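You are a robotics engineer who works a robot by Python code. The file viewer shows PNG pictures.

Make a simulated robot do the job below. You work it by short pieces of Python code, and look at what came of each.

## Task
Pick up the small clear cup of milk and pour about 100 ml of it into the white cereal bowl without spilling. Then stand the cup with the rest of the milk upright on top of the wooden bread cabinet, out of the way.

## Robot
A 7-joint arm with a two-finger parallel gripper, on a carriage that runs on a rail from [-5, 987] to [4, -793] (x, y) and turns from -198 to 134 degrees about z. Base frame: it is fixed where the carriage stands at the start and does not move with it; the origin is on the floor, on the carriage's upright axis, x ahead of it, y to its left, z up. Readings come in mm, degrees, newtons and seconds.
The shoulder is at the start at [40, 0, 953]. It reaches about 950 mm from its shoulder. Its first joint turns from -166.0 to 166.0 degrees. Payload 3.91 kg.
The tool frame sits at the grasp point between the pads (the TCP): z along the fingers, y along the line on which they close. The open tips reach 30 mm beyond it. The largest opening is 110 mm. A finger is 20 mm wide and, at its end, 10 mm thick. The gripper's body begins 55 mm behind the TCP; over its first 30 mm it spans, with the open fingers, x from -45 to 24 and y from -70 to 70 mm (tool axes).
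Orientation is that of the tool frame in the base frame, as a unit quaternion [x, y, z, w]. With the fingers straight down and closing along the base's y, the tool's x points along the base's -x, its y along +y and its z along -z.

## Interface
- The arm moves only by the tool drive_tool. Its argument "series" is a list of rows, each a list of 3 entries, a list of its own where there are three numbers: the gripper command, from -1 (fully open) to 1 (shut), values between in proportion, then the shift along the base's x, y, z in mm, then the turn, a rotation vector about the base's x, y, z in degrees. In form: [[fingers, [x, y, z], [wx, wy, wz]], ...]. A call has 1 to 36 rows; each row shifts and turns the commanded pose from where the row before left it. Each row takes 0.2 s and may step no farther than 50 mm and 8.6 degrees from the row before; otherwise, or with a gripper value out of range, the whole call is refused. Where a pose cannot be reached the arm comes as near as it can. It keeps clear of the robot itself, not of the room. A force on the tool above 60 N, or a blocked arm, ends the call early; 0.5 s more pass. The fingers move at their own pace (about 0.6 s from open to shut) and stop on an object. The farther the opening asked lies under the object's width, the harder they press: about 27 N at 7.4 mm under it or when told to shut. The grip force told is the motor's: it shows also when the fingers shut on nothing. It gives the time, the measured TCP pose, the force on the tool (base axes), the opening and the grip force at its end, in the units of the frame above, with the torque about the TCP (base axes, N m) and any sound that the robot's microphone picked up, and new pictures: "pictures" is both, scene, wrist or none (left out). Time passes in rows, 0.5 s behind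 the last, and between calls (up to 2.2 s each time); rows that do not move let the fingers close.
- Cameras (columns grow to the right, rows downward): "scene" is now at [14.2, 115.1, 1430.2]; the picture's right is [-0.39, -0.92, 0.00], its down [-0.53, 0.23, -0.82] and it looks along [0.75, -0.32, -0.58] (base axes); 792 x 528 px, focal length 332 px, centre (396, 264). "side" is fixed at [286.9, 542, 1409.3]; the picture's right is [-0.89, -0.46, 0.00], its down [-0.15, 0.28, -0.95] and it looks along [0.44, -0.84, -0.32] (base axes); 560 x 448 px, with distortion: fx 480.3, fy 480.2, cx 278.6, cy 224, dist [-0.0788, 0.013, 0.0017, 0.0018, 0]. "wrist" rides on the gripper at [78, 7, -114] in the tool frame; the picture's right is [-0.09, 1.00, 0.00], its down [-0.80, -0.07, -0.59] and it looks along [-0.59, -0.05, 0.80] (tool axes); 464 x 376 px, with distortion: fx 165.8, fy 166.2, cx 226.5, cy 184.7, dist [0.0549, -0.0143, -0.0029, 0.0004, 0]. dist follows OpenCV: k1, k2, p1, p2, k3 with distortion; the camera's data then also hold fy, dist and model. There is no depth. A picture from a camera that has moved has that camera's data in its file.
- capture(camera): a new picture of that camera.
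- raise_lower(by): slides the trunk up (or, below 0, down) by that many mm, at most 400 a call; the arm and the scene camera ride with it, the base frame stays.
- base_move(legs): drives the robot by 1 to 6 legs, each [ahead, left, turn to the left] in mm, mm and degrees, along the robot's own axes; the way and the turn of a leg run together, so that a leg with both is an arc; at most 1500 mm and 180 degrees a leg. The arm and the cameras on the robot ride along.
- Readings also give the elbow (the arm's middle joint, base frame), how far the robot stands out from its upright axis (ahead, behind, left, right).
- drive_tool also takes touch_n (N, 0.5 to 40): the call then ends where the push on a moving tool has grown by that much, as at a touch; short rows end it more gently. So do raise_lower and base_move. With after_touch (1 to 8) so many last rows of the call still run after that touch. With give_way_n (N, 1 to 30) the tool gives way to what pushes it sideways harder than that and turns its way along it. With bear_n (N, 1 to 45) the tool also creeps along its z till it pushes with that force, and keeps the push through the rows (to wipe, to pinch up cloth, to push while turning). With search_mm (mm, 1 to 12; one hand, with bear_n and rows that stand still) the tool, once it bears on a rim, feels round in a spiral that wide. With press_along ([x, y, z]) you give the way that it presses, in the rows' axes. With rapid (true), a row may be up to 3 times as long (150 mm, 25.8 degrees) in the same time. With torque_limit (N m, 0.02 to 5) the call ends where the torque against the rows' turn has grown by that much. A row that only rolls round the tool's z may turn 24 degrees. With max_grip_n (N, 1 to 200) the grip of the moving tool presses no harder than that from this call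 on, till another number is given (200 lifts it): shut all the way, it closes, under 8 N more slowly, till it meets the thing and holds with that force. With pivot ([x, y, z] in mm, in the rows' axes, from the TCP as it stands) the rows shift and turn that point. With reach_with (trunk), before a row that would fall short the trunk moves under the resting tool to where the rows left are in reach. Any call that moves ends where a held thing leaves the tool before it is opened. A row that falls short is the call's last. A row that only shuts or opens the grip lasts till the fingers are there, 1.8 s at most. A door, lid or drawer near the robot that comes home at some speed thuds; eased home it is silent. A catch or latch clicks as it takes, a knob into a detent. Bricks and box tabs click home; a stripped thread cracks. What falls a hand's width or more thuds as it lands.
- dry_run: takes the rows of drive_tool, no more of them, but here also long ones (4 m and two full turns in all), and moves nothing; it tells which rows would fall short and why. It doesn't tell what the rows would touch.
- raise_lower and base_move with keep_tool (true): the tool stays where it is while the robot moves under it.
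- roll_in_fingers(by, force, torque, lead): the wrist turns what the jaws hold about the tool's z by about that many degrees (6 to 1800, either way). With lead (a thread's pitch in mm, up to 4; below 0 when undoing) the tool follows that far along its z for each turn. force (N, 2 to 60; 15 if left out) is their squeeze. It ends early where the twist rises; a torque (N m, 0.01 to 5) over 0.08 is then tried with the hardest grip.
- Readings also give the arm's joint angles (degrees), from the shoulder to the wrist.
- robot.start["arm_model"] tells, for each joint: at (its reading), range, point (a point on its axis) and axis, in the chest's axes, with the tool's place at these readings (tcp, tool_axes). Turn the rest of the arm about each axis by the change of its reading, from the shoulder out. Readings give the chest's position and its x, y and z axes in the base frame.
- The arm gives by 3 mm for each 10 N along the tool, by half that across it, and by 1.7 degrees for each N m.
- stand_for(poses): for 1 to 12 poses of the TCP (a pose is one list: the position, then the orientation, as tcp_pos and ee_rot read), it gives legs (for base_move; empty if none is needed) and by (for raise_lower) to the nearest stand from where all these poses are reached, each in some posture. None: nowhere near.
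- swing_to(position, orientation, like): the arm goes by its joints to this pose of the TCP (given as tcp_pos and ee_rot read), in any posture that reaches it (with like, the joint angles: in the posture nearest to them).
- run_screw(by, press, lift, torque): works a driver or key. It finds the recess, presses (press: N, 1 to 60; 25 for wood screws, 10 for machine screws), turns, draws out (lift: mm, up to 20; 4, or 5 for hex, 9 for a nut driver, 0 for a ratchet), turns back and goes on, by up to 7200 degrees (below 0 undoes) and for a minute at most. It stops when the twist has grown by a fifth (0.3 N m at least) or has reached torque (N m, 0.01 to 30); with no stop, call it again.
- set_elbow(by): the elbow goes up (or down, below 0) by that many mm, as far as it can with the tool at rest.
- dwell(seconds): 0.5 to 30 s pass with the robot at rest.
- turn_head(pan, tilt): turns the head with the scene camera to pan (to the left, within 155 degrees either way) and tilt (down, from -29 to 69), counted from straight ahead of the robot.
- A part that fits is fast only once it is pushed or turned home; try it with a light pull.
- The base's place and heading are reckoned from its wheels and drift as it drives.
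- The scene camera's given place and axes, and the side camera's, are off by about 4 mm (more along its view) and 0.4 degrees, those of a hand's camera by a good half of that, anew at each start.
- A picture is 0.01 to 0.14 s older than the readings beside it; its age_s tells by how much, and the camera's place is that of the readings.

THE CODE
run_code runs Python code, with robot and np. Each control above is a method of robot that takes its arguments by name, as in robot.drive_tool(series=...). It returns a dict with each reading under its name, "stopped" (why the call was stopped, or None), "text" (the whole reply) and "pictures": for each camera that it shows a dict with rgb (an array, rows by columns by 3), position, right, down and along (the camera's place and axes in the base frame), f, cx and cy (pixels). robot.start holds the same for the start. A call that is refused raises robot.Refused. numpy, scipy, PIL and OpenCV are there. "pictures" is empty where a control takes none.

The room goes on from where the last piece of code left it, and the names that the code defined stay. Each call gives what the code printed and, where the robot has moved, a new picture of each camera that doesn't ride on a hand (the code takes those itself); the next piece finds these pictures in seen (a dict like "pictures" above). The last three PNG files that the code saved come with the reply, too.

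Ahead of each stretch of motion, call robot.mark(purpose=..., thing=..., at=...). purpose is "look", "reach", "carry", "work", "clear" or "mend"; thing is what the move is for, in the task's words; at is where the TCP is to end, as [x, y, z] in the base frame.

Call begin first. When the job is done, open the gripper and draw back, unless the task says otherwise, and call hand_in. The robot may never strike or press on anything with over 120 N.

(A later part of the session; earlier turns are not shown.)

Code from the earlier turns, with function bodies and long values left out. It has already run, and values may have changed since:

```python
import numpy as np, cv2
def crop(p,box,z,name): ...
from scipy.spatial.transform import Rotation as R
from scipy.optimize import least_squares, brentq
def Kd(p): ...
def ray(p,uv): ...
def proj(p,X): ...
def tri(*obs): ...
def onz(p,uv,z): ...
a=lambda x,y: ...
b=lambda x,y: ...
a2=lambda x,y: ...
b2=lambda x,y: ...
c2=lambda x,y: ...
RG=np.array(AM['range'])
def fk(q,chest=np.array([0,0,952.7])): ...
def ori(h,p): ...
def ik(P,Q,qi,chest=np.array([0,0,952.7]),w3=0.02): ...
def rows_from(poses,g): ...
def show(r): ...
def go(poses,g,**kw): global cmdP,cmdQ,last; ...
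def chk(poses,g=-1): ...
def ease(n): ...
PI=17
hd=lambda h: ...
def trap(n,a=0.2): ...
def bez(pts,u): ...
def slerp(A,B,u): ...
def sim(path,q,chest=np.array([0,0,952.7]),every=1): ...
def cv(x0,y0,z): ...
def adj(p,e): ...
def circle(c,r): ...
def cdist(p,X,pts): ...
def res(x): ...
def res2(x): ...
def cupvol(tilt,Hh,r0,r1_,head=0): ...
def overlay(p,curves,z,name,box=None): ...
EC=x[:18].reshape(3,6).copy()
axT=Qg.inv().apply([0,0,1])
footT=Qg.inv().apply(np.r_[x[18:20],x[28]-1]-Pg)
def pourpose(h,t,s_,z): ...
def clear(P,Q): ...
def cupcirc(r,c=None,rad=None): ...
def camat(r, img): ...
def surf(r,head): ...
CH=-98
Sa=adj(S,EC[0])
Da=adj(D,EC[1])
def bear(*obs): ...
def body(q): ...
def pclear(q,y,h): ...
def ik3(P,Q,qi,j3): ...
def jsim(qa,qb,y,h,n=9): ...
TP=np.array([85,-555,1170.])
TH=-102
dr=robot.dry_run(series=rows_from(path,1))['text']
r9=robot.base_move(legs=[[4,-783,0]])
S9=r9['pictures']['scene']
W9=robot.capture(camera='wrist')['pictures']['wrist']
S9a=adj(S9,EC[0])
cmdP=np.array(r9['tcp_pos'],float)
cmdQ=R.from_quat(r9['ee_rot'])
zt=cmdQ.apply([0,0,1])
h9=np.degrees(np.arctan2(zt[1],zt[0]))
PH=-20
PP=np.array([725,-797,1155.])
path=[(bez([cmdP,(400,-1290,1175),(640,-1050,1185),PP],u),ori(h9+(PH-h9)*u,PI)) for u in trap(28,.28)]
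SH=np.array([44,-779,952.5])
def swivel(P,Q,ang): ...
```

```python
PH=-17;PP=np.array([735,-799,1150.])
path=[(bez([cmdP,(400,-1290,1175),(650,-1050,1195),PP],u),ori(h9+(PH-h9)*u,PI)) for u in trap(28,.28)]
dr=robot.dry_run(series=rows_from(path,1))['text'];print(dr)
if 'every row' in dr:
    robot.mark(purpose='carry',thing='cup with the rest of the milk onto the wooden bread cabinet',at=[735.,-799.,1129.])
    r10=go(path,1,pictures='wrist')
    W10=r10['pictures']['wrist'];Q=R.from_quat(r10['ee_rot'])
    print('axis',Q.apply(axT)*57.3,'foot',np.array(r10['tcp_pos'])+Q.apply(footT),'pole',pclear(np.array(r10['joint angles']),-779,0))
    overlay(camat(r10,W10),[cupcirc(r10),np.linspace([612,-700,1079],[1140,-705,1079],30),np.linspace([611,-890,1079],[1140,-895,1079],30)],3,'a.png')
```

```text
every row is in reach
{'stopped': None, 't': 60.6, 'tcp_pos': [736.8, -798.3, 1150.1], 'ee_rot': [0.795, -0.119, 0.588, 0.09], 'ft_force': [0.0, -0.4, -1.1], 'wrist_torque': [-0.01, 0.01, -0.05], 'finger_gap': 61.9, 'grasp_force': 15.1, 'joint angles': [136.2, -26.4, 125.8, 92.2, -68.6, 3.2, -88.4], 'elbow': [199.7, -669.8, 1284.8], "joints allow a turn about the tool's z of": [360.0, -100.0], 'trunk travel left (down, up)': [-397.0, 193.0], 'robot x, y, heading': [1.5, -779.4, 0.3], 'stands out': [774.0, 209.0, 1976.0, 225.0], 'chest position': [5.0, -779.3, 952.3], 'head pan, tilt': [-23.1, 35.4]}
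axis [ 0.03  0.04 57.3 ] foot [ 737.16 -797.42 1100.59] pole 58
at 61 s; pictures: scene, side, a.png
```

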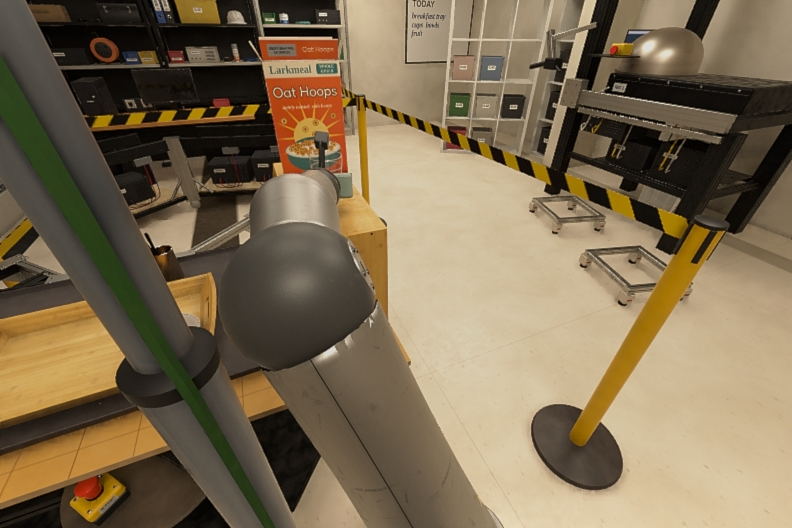

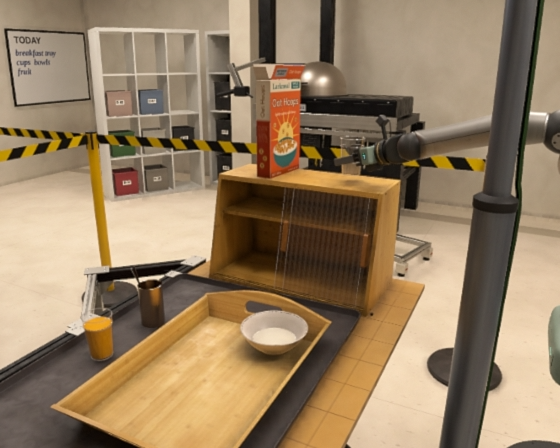

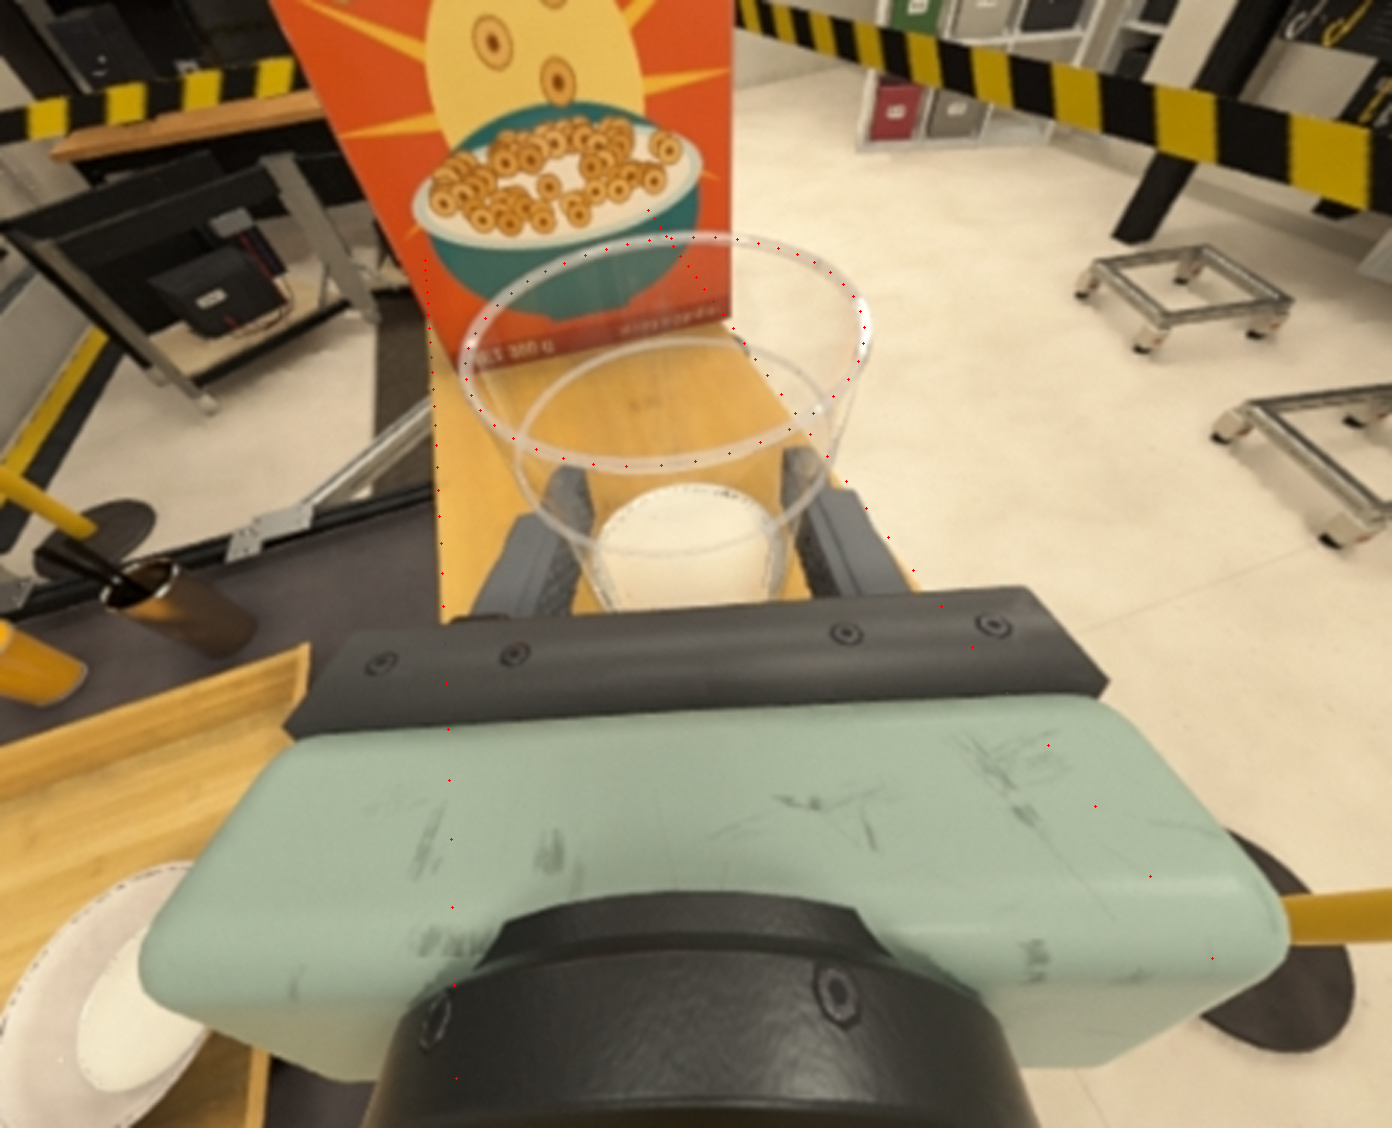

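```python
dz=np.cumsum([4,4,4,3,2,2,1.5,1.5,1.5,1.5,1.5,1.5,1.5])
path=[(cmdP-[0,0,d],cmdQ) for d in dz]
r11=go(path,1,touch_n=3,pictures='wrist')
W11=r11['pictures']['wrist'];Q=R.from_quat(r11['ee_rot'])
print('axis',Q.apply(axT)*57.3,'foot',np.array(r11['tcp_pos'])+Q.apply(footT),'pole',pclear(np.array(r11['joint angles']),-779,0))
overlay(camat(r11,W11),[cupcirc(r11)],2,'a.png')
crop(robot.capture(camera='side')['pictures']['side'],(300,115,420,205),9,'b.png')
```

```text
{'stopped': "stopped in row 11: the force on the tool changed by as much as was asked; the commanded pose now lies on the row's line, as far along as the tool got", 't': 63.2, 'tcp_pos': [735.9, -799.9, 1128.0], 'ee_rot': [0.795, -0.12, 0.588, 0.09], 'ft_force': [1.2, 0.2, 0.5], 'wrist_torque': [0.01, 0.01, 0.0], 'finger_gap': 61.9, 'grasp_force': 15.9, 'joint angles': [129.5, -33.8, 113.3, 94.5, -64.8, -4.6, -84.5], 'elbow': [212.0, -626.7, 1260.6], "joints allow a turn about the tool's z of": [360.0, -130.0], 'trunk travel left (down, up)': [-397.0, 193.0], 'robot x, y, heading': [1.5, -779.4, 0.3], 'stands out': [774.0, 209.0, 1976.0, 225.0], 'chest position': [4.9, -779.3, 952.3], 'head pan, tilt': [-23.1, 35.4], 'stopped in row 11': "the force on the tool changed by as much as was asked; the commanded pose now lies on the row's line, as far along as the tool got"}
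axis [ 0.02 -0.03 57.3 ] foot [ 736.27 -798.96 1078.49] pole 22
at 63 s; pictures: scene, side, a.png, b.png
```

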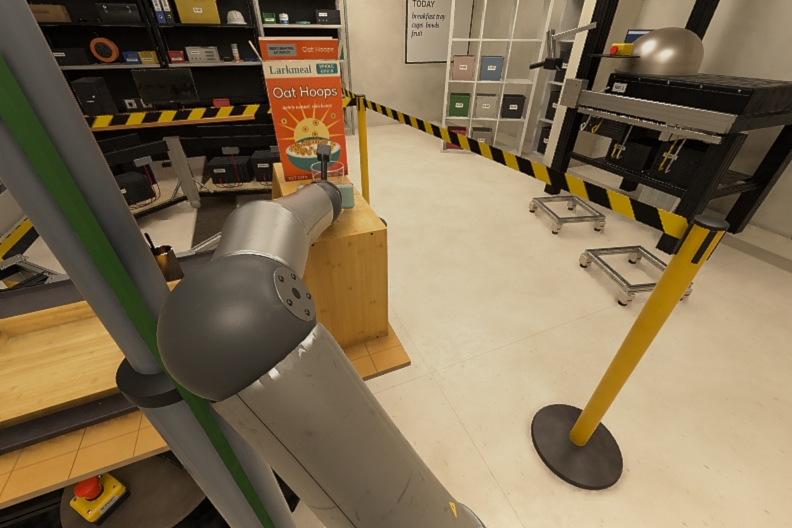

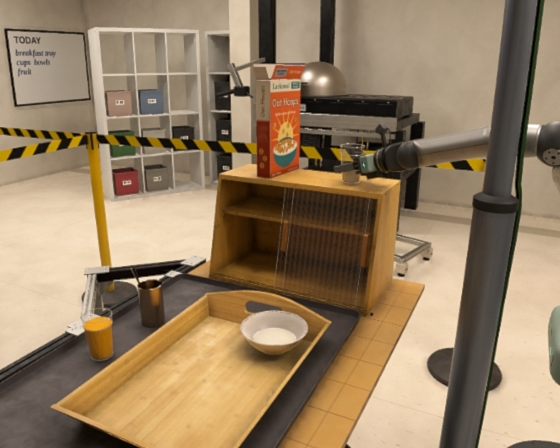

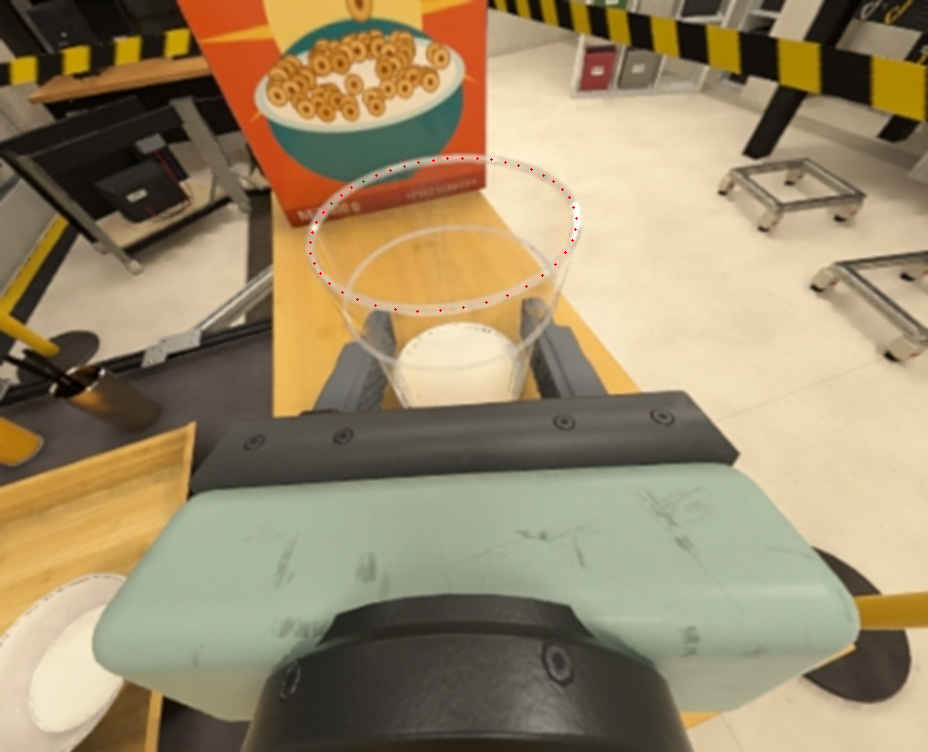

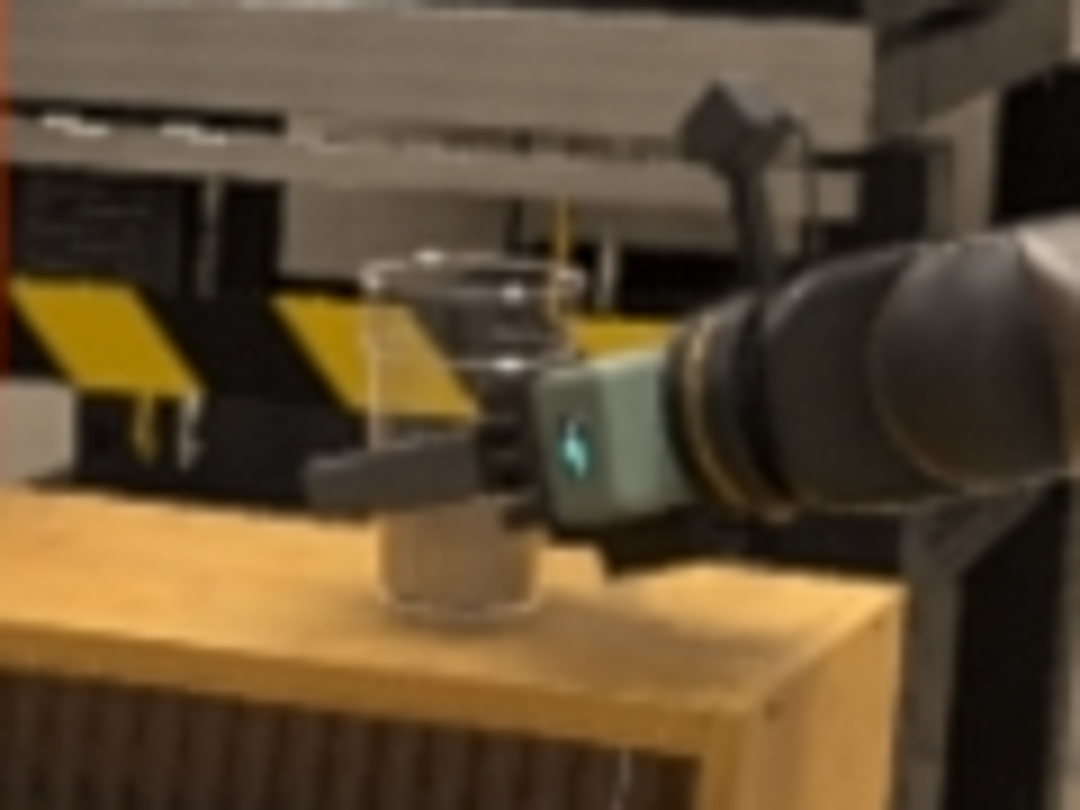

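```python
END=cmdP-125*hd(PH)+[0,-12,40]
robot.mark(purpose='clear',thing='cup on the wooden bread cabinet',at=[float(v) for v in END])
r12=go([(cmdP,cmdQ)],-1)
r13=robot.set_elbow(by=38);show(r13)
print('pole',pclear(np.array(r12['joint angles']),-779,0),pclear(np.array(r13['joint angles']),-779,0))
path=[(bez([cmdP,cmdP-85*hd(PH)+[0,0,18],END],u),ori(PH+14*u*u,PI)) for u in ease(6)]
chk(path,-1)
for p in path: print(p[0].round(),[swivel(*p,g)[1] for g in(15,25,35,45)])
W13=robot.capture(camera='wrist')['pictures']['wrist'];overlay(camat(r13,W13),[cupcirc(r13)],2,'a.png')
```

```text
{'stopped': None, 't': 64.0, 'tcp_pos': [736.1, -799.5, 1127.8], 'ee_rot': [0.795, -0.12, 0.587, 0.089], 'ft_force': [0.5, 0.6, -0.5], 'mean force': [0.46, -0.02, 0.53], 'wrist_torque': [-0.02, -0.02, 0.01], 'finger_gap': 109.7, 'grasp_force': 0.3, 'joint angles': [129.6, -33.7, 113.6, 94.5, -64.9, -4.4, -84.5], 'elbow': [213.5, -628.5, 1261.1], "joints allow a turn about the tool's z of": [360.0, -130.0], 'trunk travel left (down, up)': [-397.0, 193.0], 'robot x, y, heading': [1.5, -779.4, 0.3], 'stands out': [781.0, 209.0, 1976.0, 225.0], 'chest position': [5.0, -779.3, 952.3], 'head pan, tilt': [-23.1, 35.4]}
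{'stopped': None, 't': 65.6, 'tcp_pos': [735.9, -799.5, 1128.2], 'ee_rot': [0.796, -0.118, 0.587, 0.088], 'ft_force': [0.1, -0.2, 0.9], 'wrist_torque': [-0.04, -0.02, 0.02], 'finger_gap': 109.7, 'grasp_force': 0.1, 'joint angles': [132.9, -30.2, 120.1, 94.5, -4.9, -1.7, -148.2], 'elbow': [210.1, -646.7, 1270.6], 'out of reach, approached as far as the arm can': 'row 1', 'trunk travel left (down, up)': [-397.0, 193.0], 'robot x, y, heading': [1.5, -779.4, 0.3], 'stands out': [781.0, 209.0, 1976.0, 225.0], 'chest position': [5.0, -779.3, 952.5], 'head pan, tilt': [-23.1, 35.4]}
pole 22 40
6 max step 33.47415201974049 4.3209876543209935 every row is in reach
[ 724. -796. 1131.] [78, 47, 17, -11]
[ 697. -789. 1138.] [79, 51, 23, -4]
[ 665. -781. 1147.] [86, 60, 33, 8]
[ 639. -777. 1157.] [96, 73, 48, 23]
[ 622. -775. 1165.] [108, 85, 60, 36]
[ 616. -775. 1168.] [114, 90, 65, 40]
at 66 s; pictures: scene, side, a.png
```

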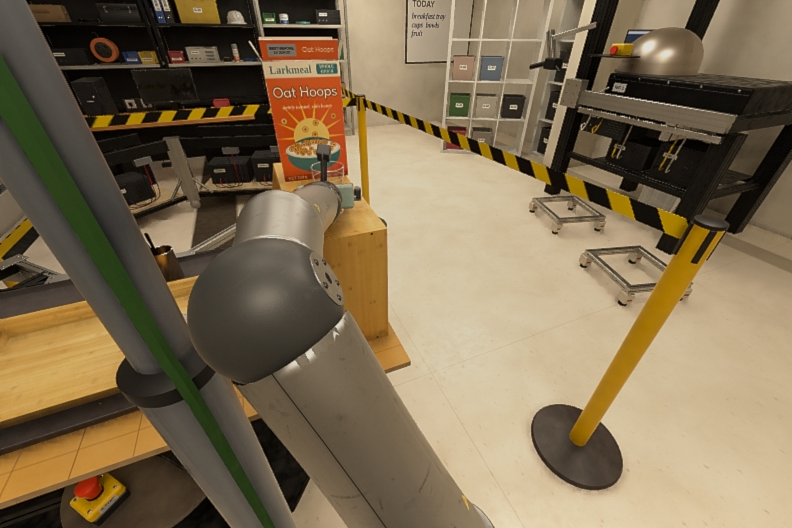

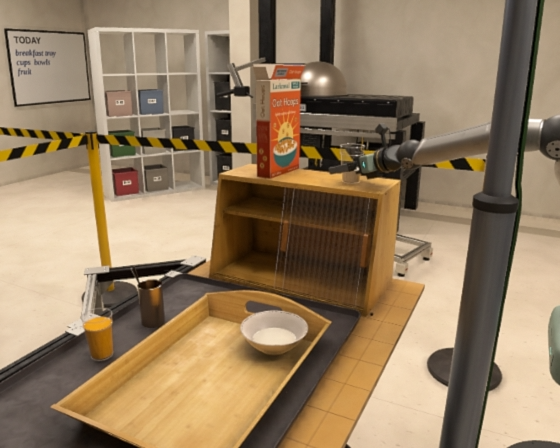

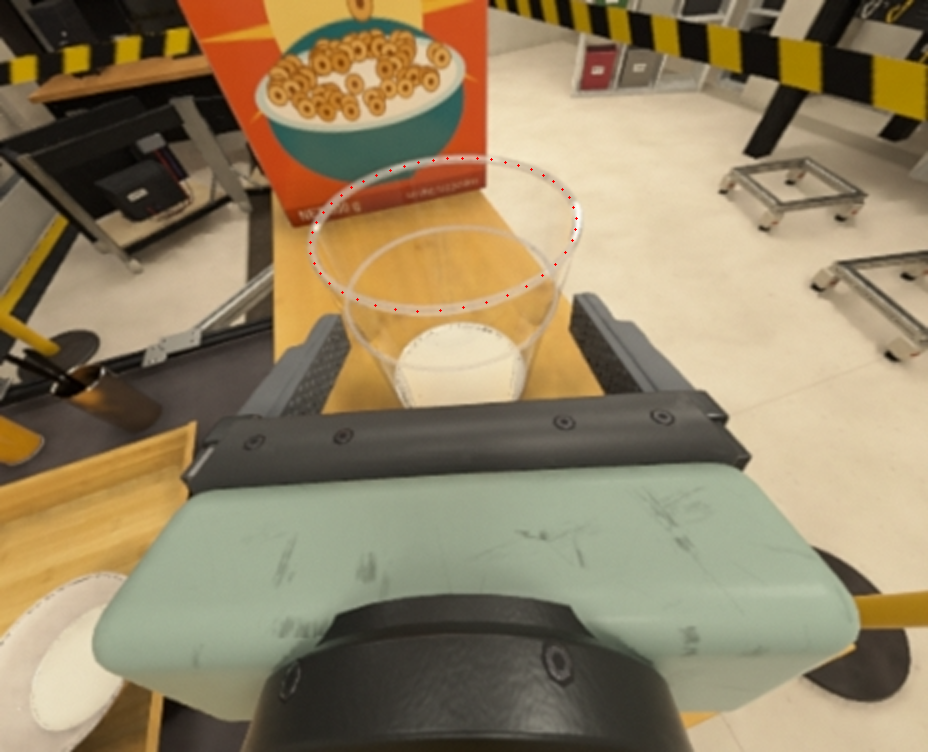

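```python
cmdP=np.array(r13['tcp_pos'],float);cmdQ=R.from_quat(r13['ee_rot'])
q13=np.array(r13['joint angles']);chest=cmdP-fk(q13,np.zeros(3))[0];print(chest)
END=cmdP-125*hd(PH)+[0,-22,35]
for dh in(0,6,12):
    path=[(bez([cmdP,cmdP-80*hd(PH)+[0,-2,16],END],u),ori(PH+dh*u,PI)) for u in ease(7)]
    q=q13.copy();print('dh',dh)
    for P,Q in path:
        def f(z):
            p,r,_=fk(z,chest);return np.r_[p-P,(r*Q.inv()).as_rotvec(degrees=True)*4,0.05*(z-q)]
        q=least_squares(f,q,bounds=(RG[:,0],RG[:,1])).x
        print(P.round(),q.round(),fk(q,chest)[2][3].round(),pclear(q,-779,0),'cup in tool',Q.inv().apply(cmdP-P).round())
    chk(path,-1)
```

```text
[   4.46 -775.57  953.07]
dh 0
[ 728. -797. 1130.] [ 131.  -29.  119.   96.   -5.   -2. -148.] [ 201. -645. 1276.] 42 cup in tool [ 1. -0.  9.]
[ 707. -792. 1135.] [ 125.  -28.  113.  100.   -5.   -3. -149.] [ 181. -639. 1282.] 42 cup in tool [ 3. -1. 30.]
[ 681. -787. 1141.] [ 116.  -26.  106.  104.   -5.   -3. -149.] [ 156. -634. 1290.] 45 cup in tool [ 4. -4. 58.]
[ 655. -784. 1149.] [ 108.  -25.   98.  108.   -5.   -3. -150.] [ 130. -631. 1296.] 53 cup in tool [ 4. -9. 84.]
[ 635. -783. 1156.] [ 100.  -24.   90.  111.   -5.   -2. -150.] [ 108. -631. 1301.] 62 cup in tool [  3. -14. 105.]
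[ 621. -784. 1161.] [  95.  -23.   85.  112.   -5.   -2. -151.] [  94. -633. 1304.] 68 cup in tool [  2. -19. 119.]
[ 616. -785. 1163.] [  93.  -23.   83.  113.   -5.   -2. -151.] [  89. -634. 1305.] 71 cup in tool [  1. -21. 124.]
7 max step 27.32081301140656 0.20747050100299783 every row is in reach
dh 6
[ 728. -797. 1130.] [ 131.  -29.  119.   96.   -5.   -3. -149.] [ 201. -648. 1277.] 44 cup in tool [ 1. -0.  9.]
[ 707. -792. 1135.] [ 126.  -26.  115.  100.   -6.   -4. -150.] [ 180. -648. 1286.] 50 cup in tool [ 3. -1. 31.]
[ 681. -787. 1141.] [ 118.  -23.  109.  105.   -6.   -4. -151.] [ 153. -650. 1297.] 59 cup in tool [ 4. -2. 58.]
[ 655. -784. 1149.] [ 110.  -20.  101.  109.   -7.   -5. -153.] [ 126. -657. 1307.] 75 cup in tool [ 4. -3. 84.]
[ 635. -783. 1156.] [ 100.  -18.   93.  112.   -8.   -5. -154.] [ 103. -667. 1314.] 90 cup in tool [  4.  -6. 106.]
[ 621. -784. 1161.] [  93.  -16.   86.  113.   -9.   -5. -155.] [  88. -675. 1319.] 100 cup in tool [  2.  -8. 120.]
[ 616. -785. 1163.] [  90.  -15.   83.  114.   -9.   -5. -155.] [  82. -679. 1320.] 104 cup in tool [  2.  -9. 125.]
7 max step 27.32081301140656 1.2769679300291537 every row is in reach
dh 12
[ 728. -797. 1130.] [ 132.  -28.  120.   96.   -6.   -3. -149.] [ 201. -650. 1278.] 46 cup in tool [ 1. -0.  9.]
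[ 707. -792. 1135.] [ 127.  -25.  117.  100.   -7.   -4. -150.] [ 179. -656. 1290.] 57 cup in tool [ 3. -0. 31.]
[ 681. -787. 1141.] [ 121.  -21.  113.  105.   -8.   -6. -153.] [ 151. -668. 1304.] 75 cup in tool [ 4.  0. 58.]
[ 655. -784. 1149.] [ 113.  -16.  106.  109.   -9.   -7. -155.] [ 123. -685. 1316.] 99 cup in tool [ 4.  2. 84.]
[ 635. -783. 1156.] [ 103.  -11.   98.  112.  -10.   -7. -158.] [  99. -705. 1324.] 119 cup in tool [  4.   3. 106.]
[ 621. -784. 1161.] [  91.   -9.   87.  114.  -12.   -7. -159.] [  83. -721. 1329.] 134 cup in tool [  2.   4. 120.]
[ 616. -785. 1163.] [  85.   -8.   81.  115.  -13.   -7. -159.] [  78. -728. 1330.] 139 cup in tool [  2.   4. 125.]
7 max step 27.32081301140656 2.553935860058308 every row is in reach
at 66 s; pictures: scene, side
```

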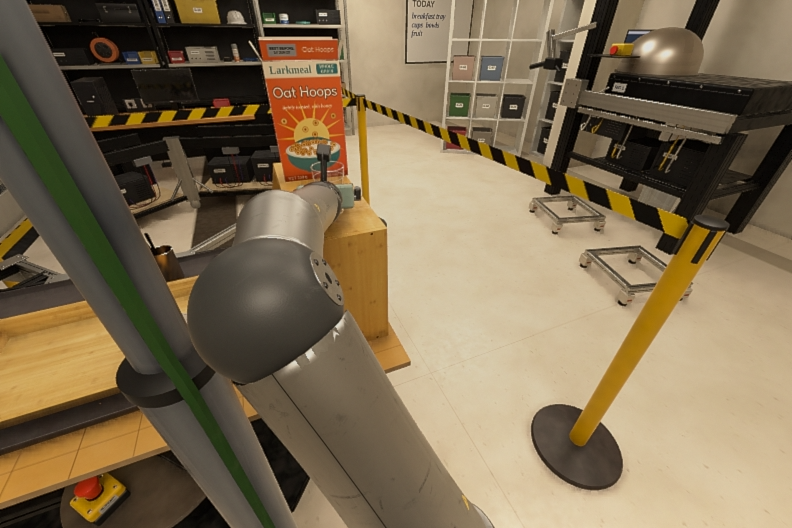

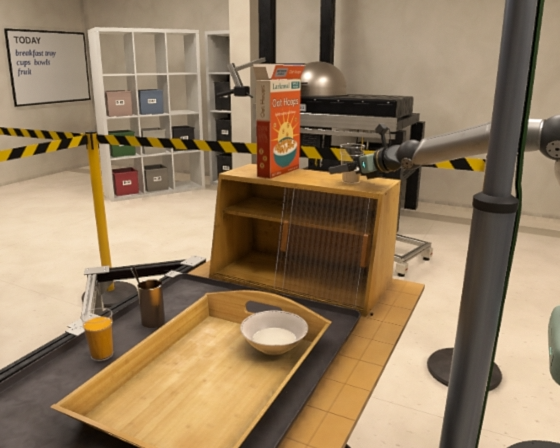

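```python
robot.mark(purpose='clear',thing='cup on the wooden bread cabinet',at=[float(v) for v in END])
r14=go(path,-1,pictures='wrist')
print('pole',pclear(np.array(r14['joint angles']),-779,0))
crop(r14['pictures']['wrist'],(0,0,464,376),3,'a.png')
DF=robot.capture(camera='side')['pictures']['side']
crop(DF,(60,270,340,440),4,'b.png');crop(DF,(300,115,420,205),8,'c.png')
```

```text
{'stopped': None, 't': 67.5, 'tcp_pos': [615.5, -785.1, 1162.3], 'ee_rot': [0.803, -0.038, 0.594, 0.027], 'ft_force': [-0.6, 0.5, 0.0], 'wrist_torque': [-0.01, 0.0, -0.01], 'finger_gap': 109.7, 'grasp_force': 0.1, 'joint angles': [86.7, -9.9, 81.3, 114.6, -24.1, -6.9, -146.6], 'elbow': [77.7, -716.7, 1327.3], "joints allow a turn about the tool's z of": [360.0, -120.0], 'trunk travel left (down, up)': [-397.0, 193.0], 'robot x, y, heading': [1.5, -779.4, 0.3], 'stands out': [649.0, 209.0, 1976.0, 225.0], 'chest position': [5.0, -779.3, 952.1], 'head pan, tilt': [-23.1, 35.4]}
pole 131
at 67 s; pictures: scene, side, a.png, b.png, c.png
```

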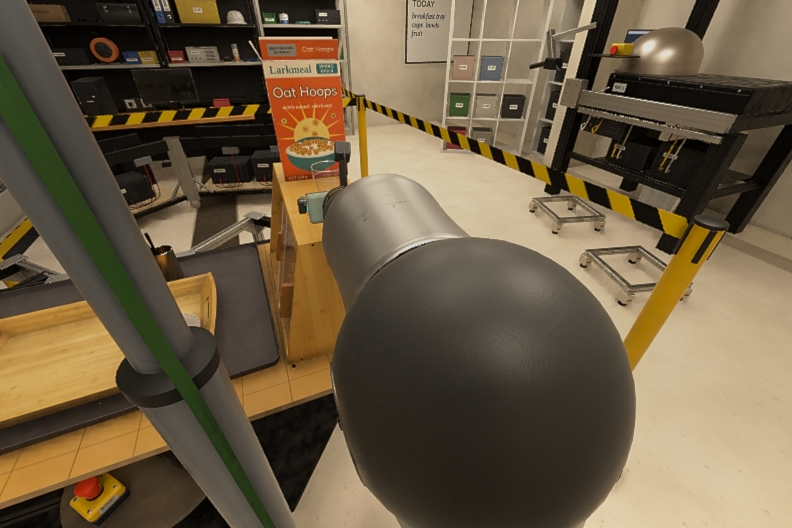

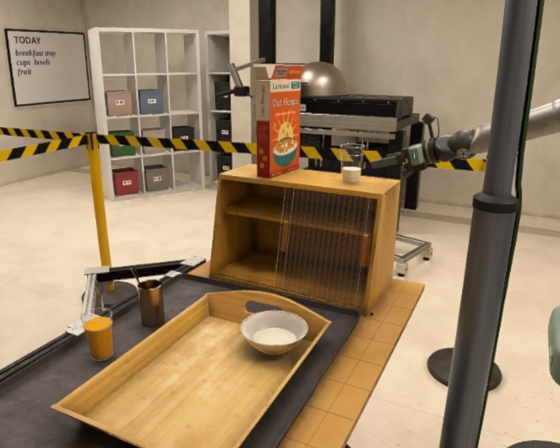

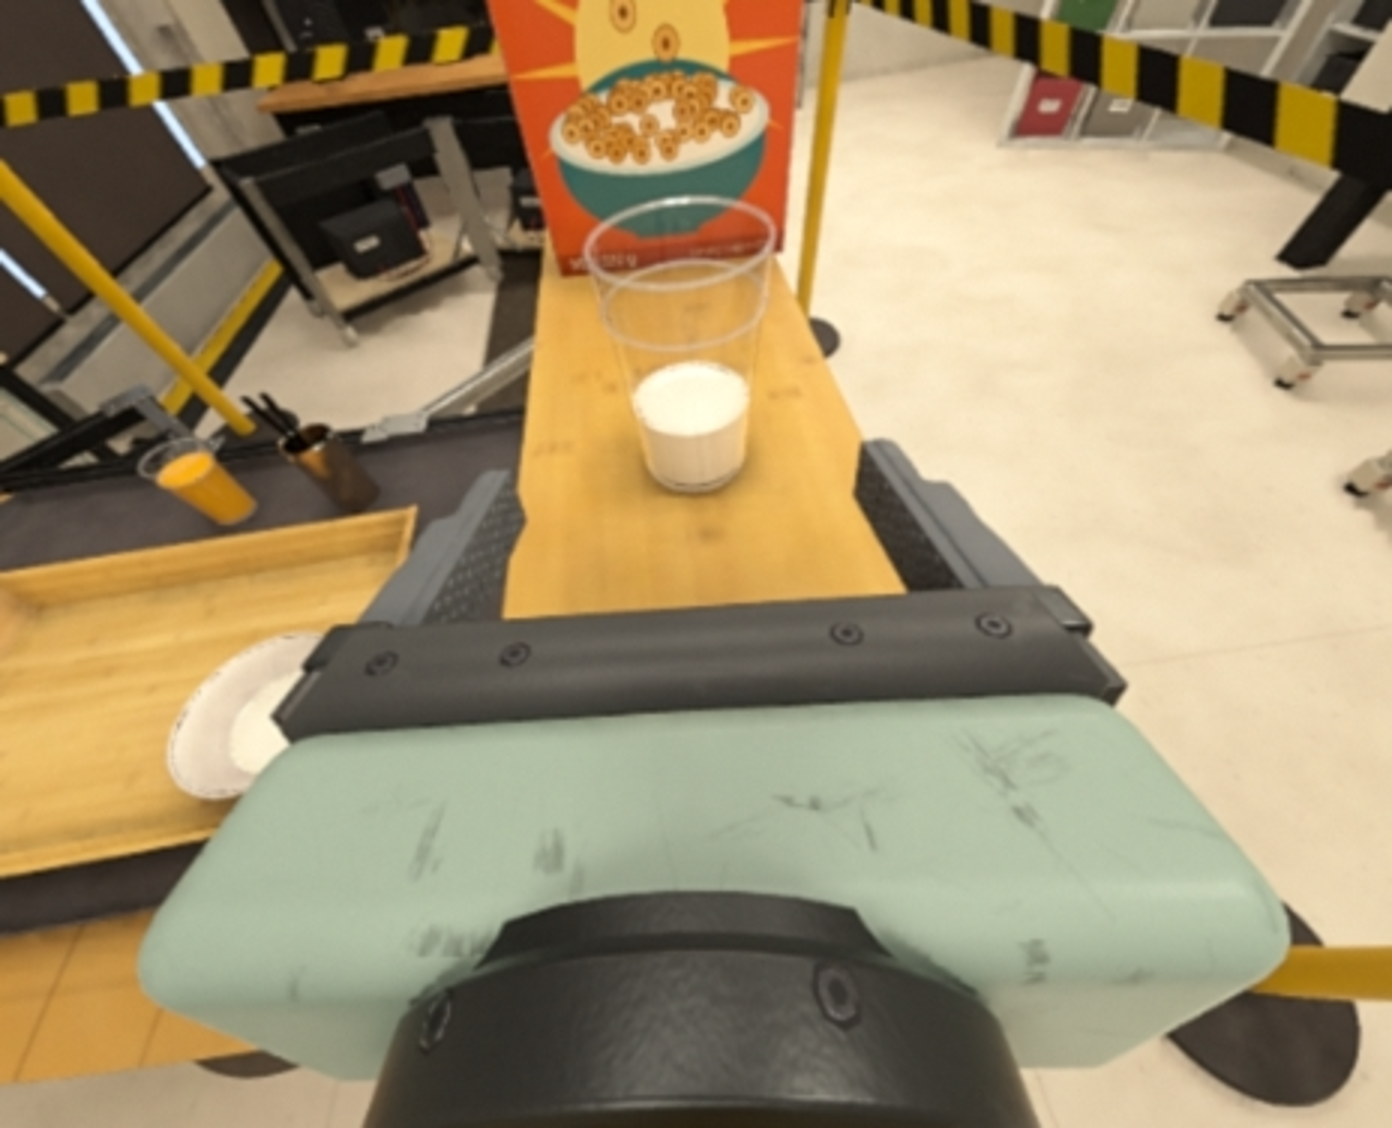

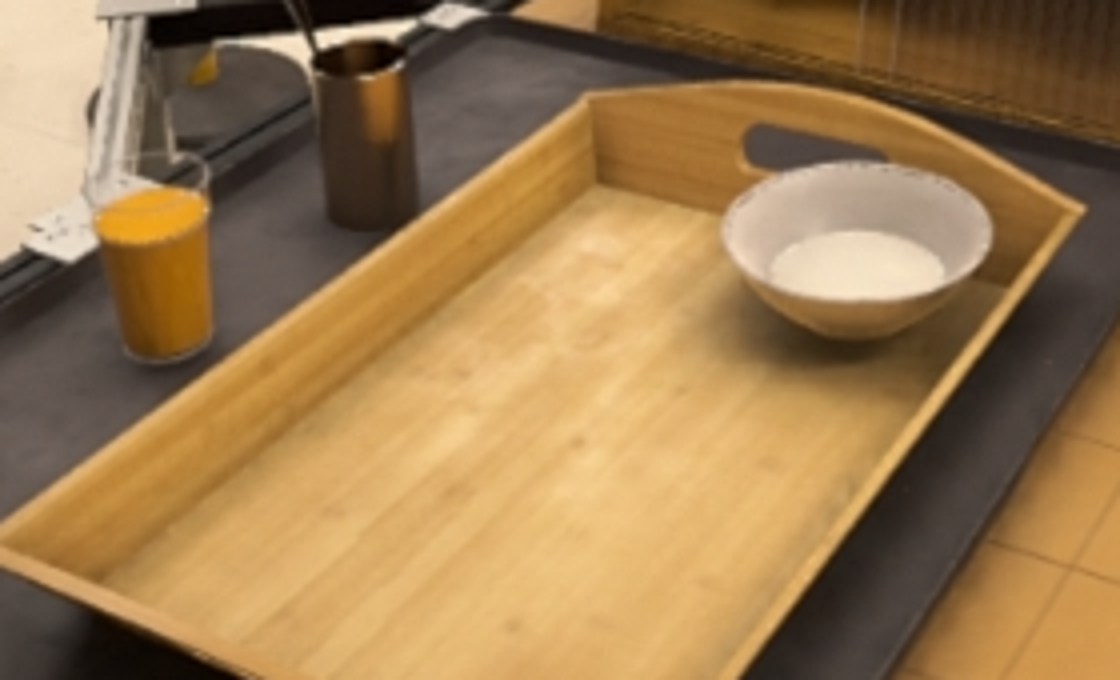

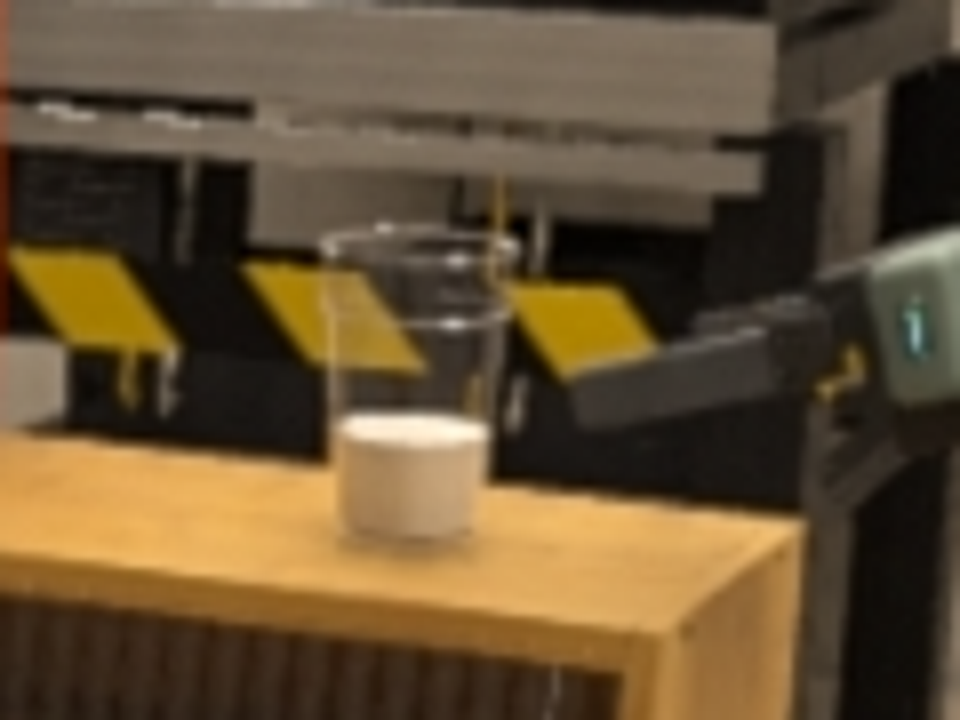

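Request:
hand_in()

```text
Handed in.
```

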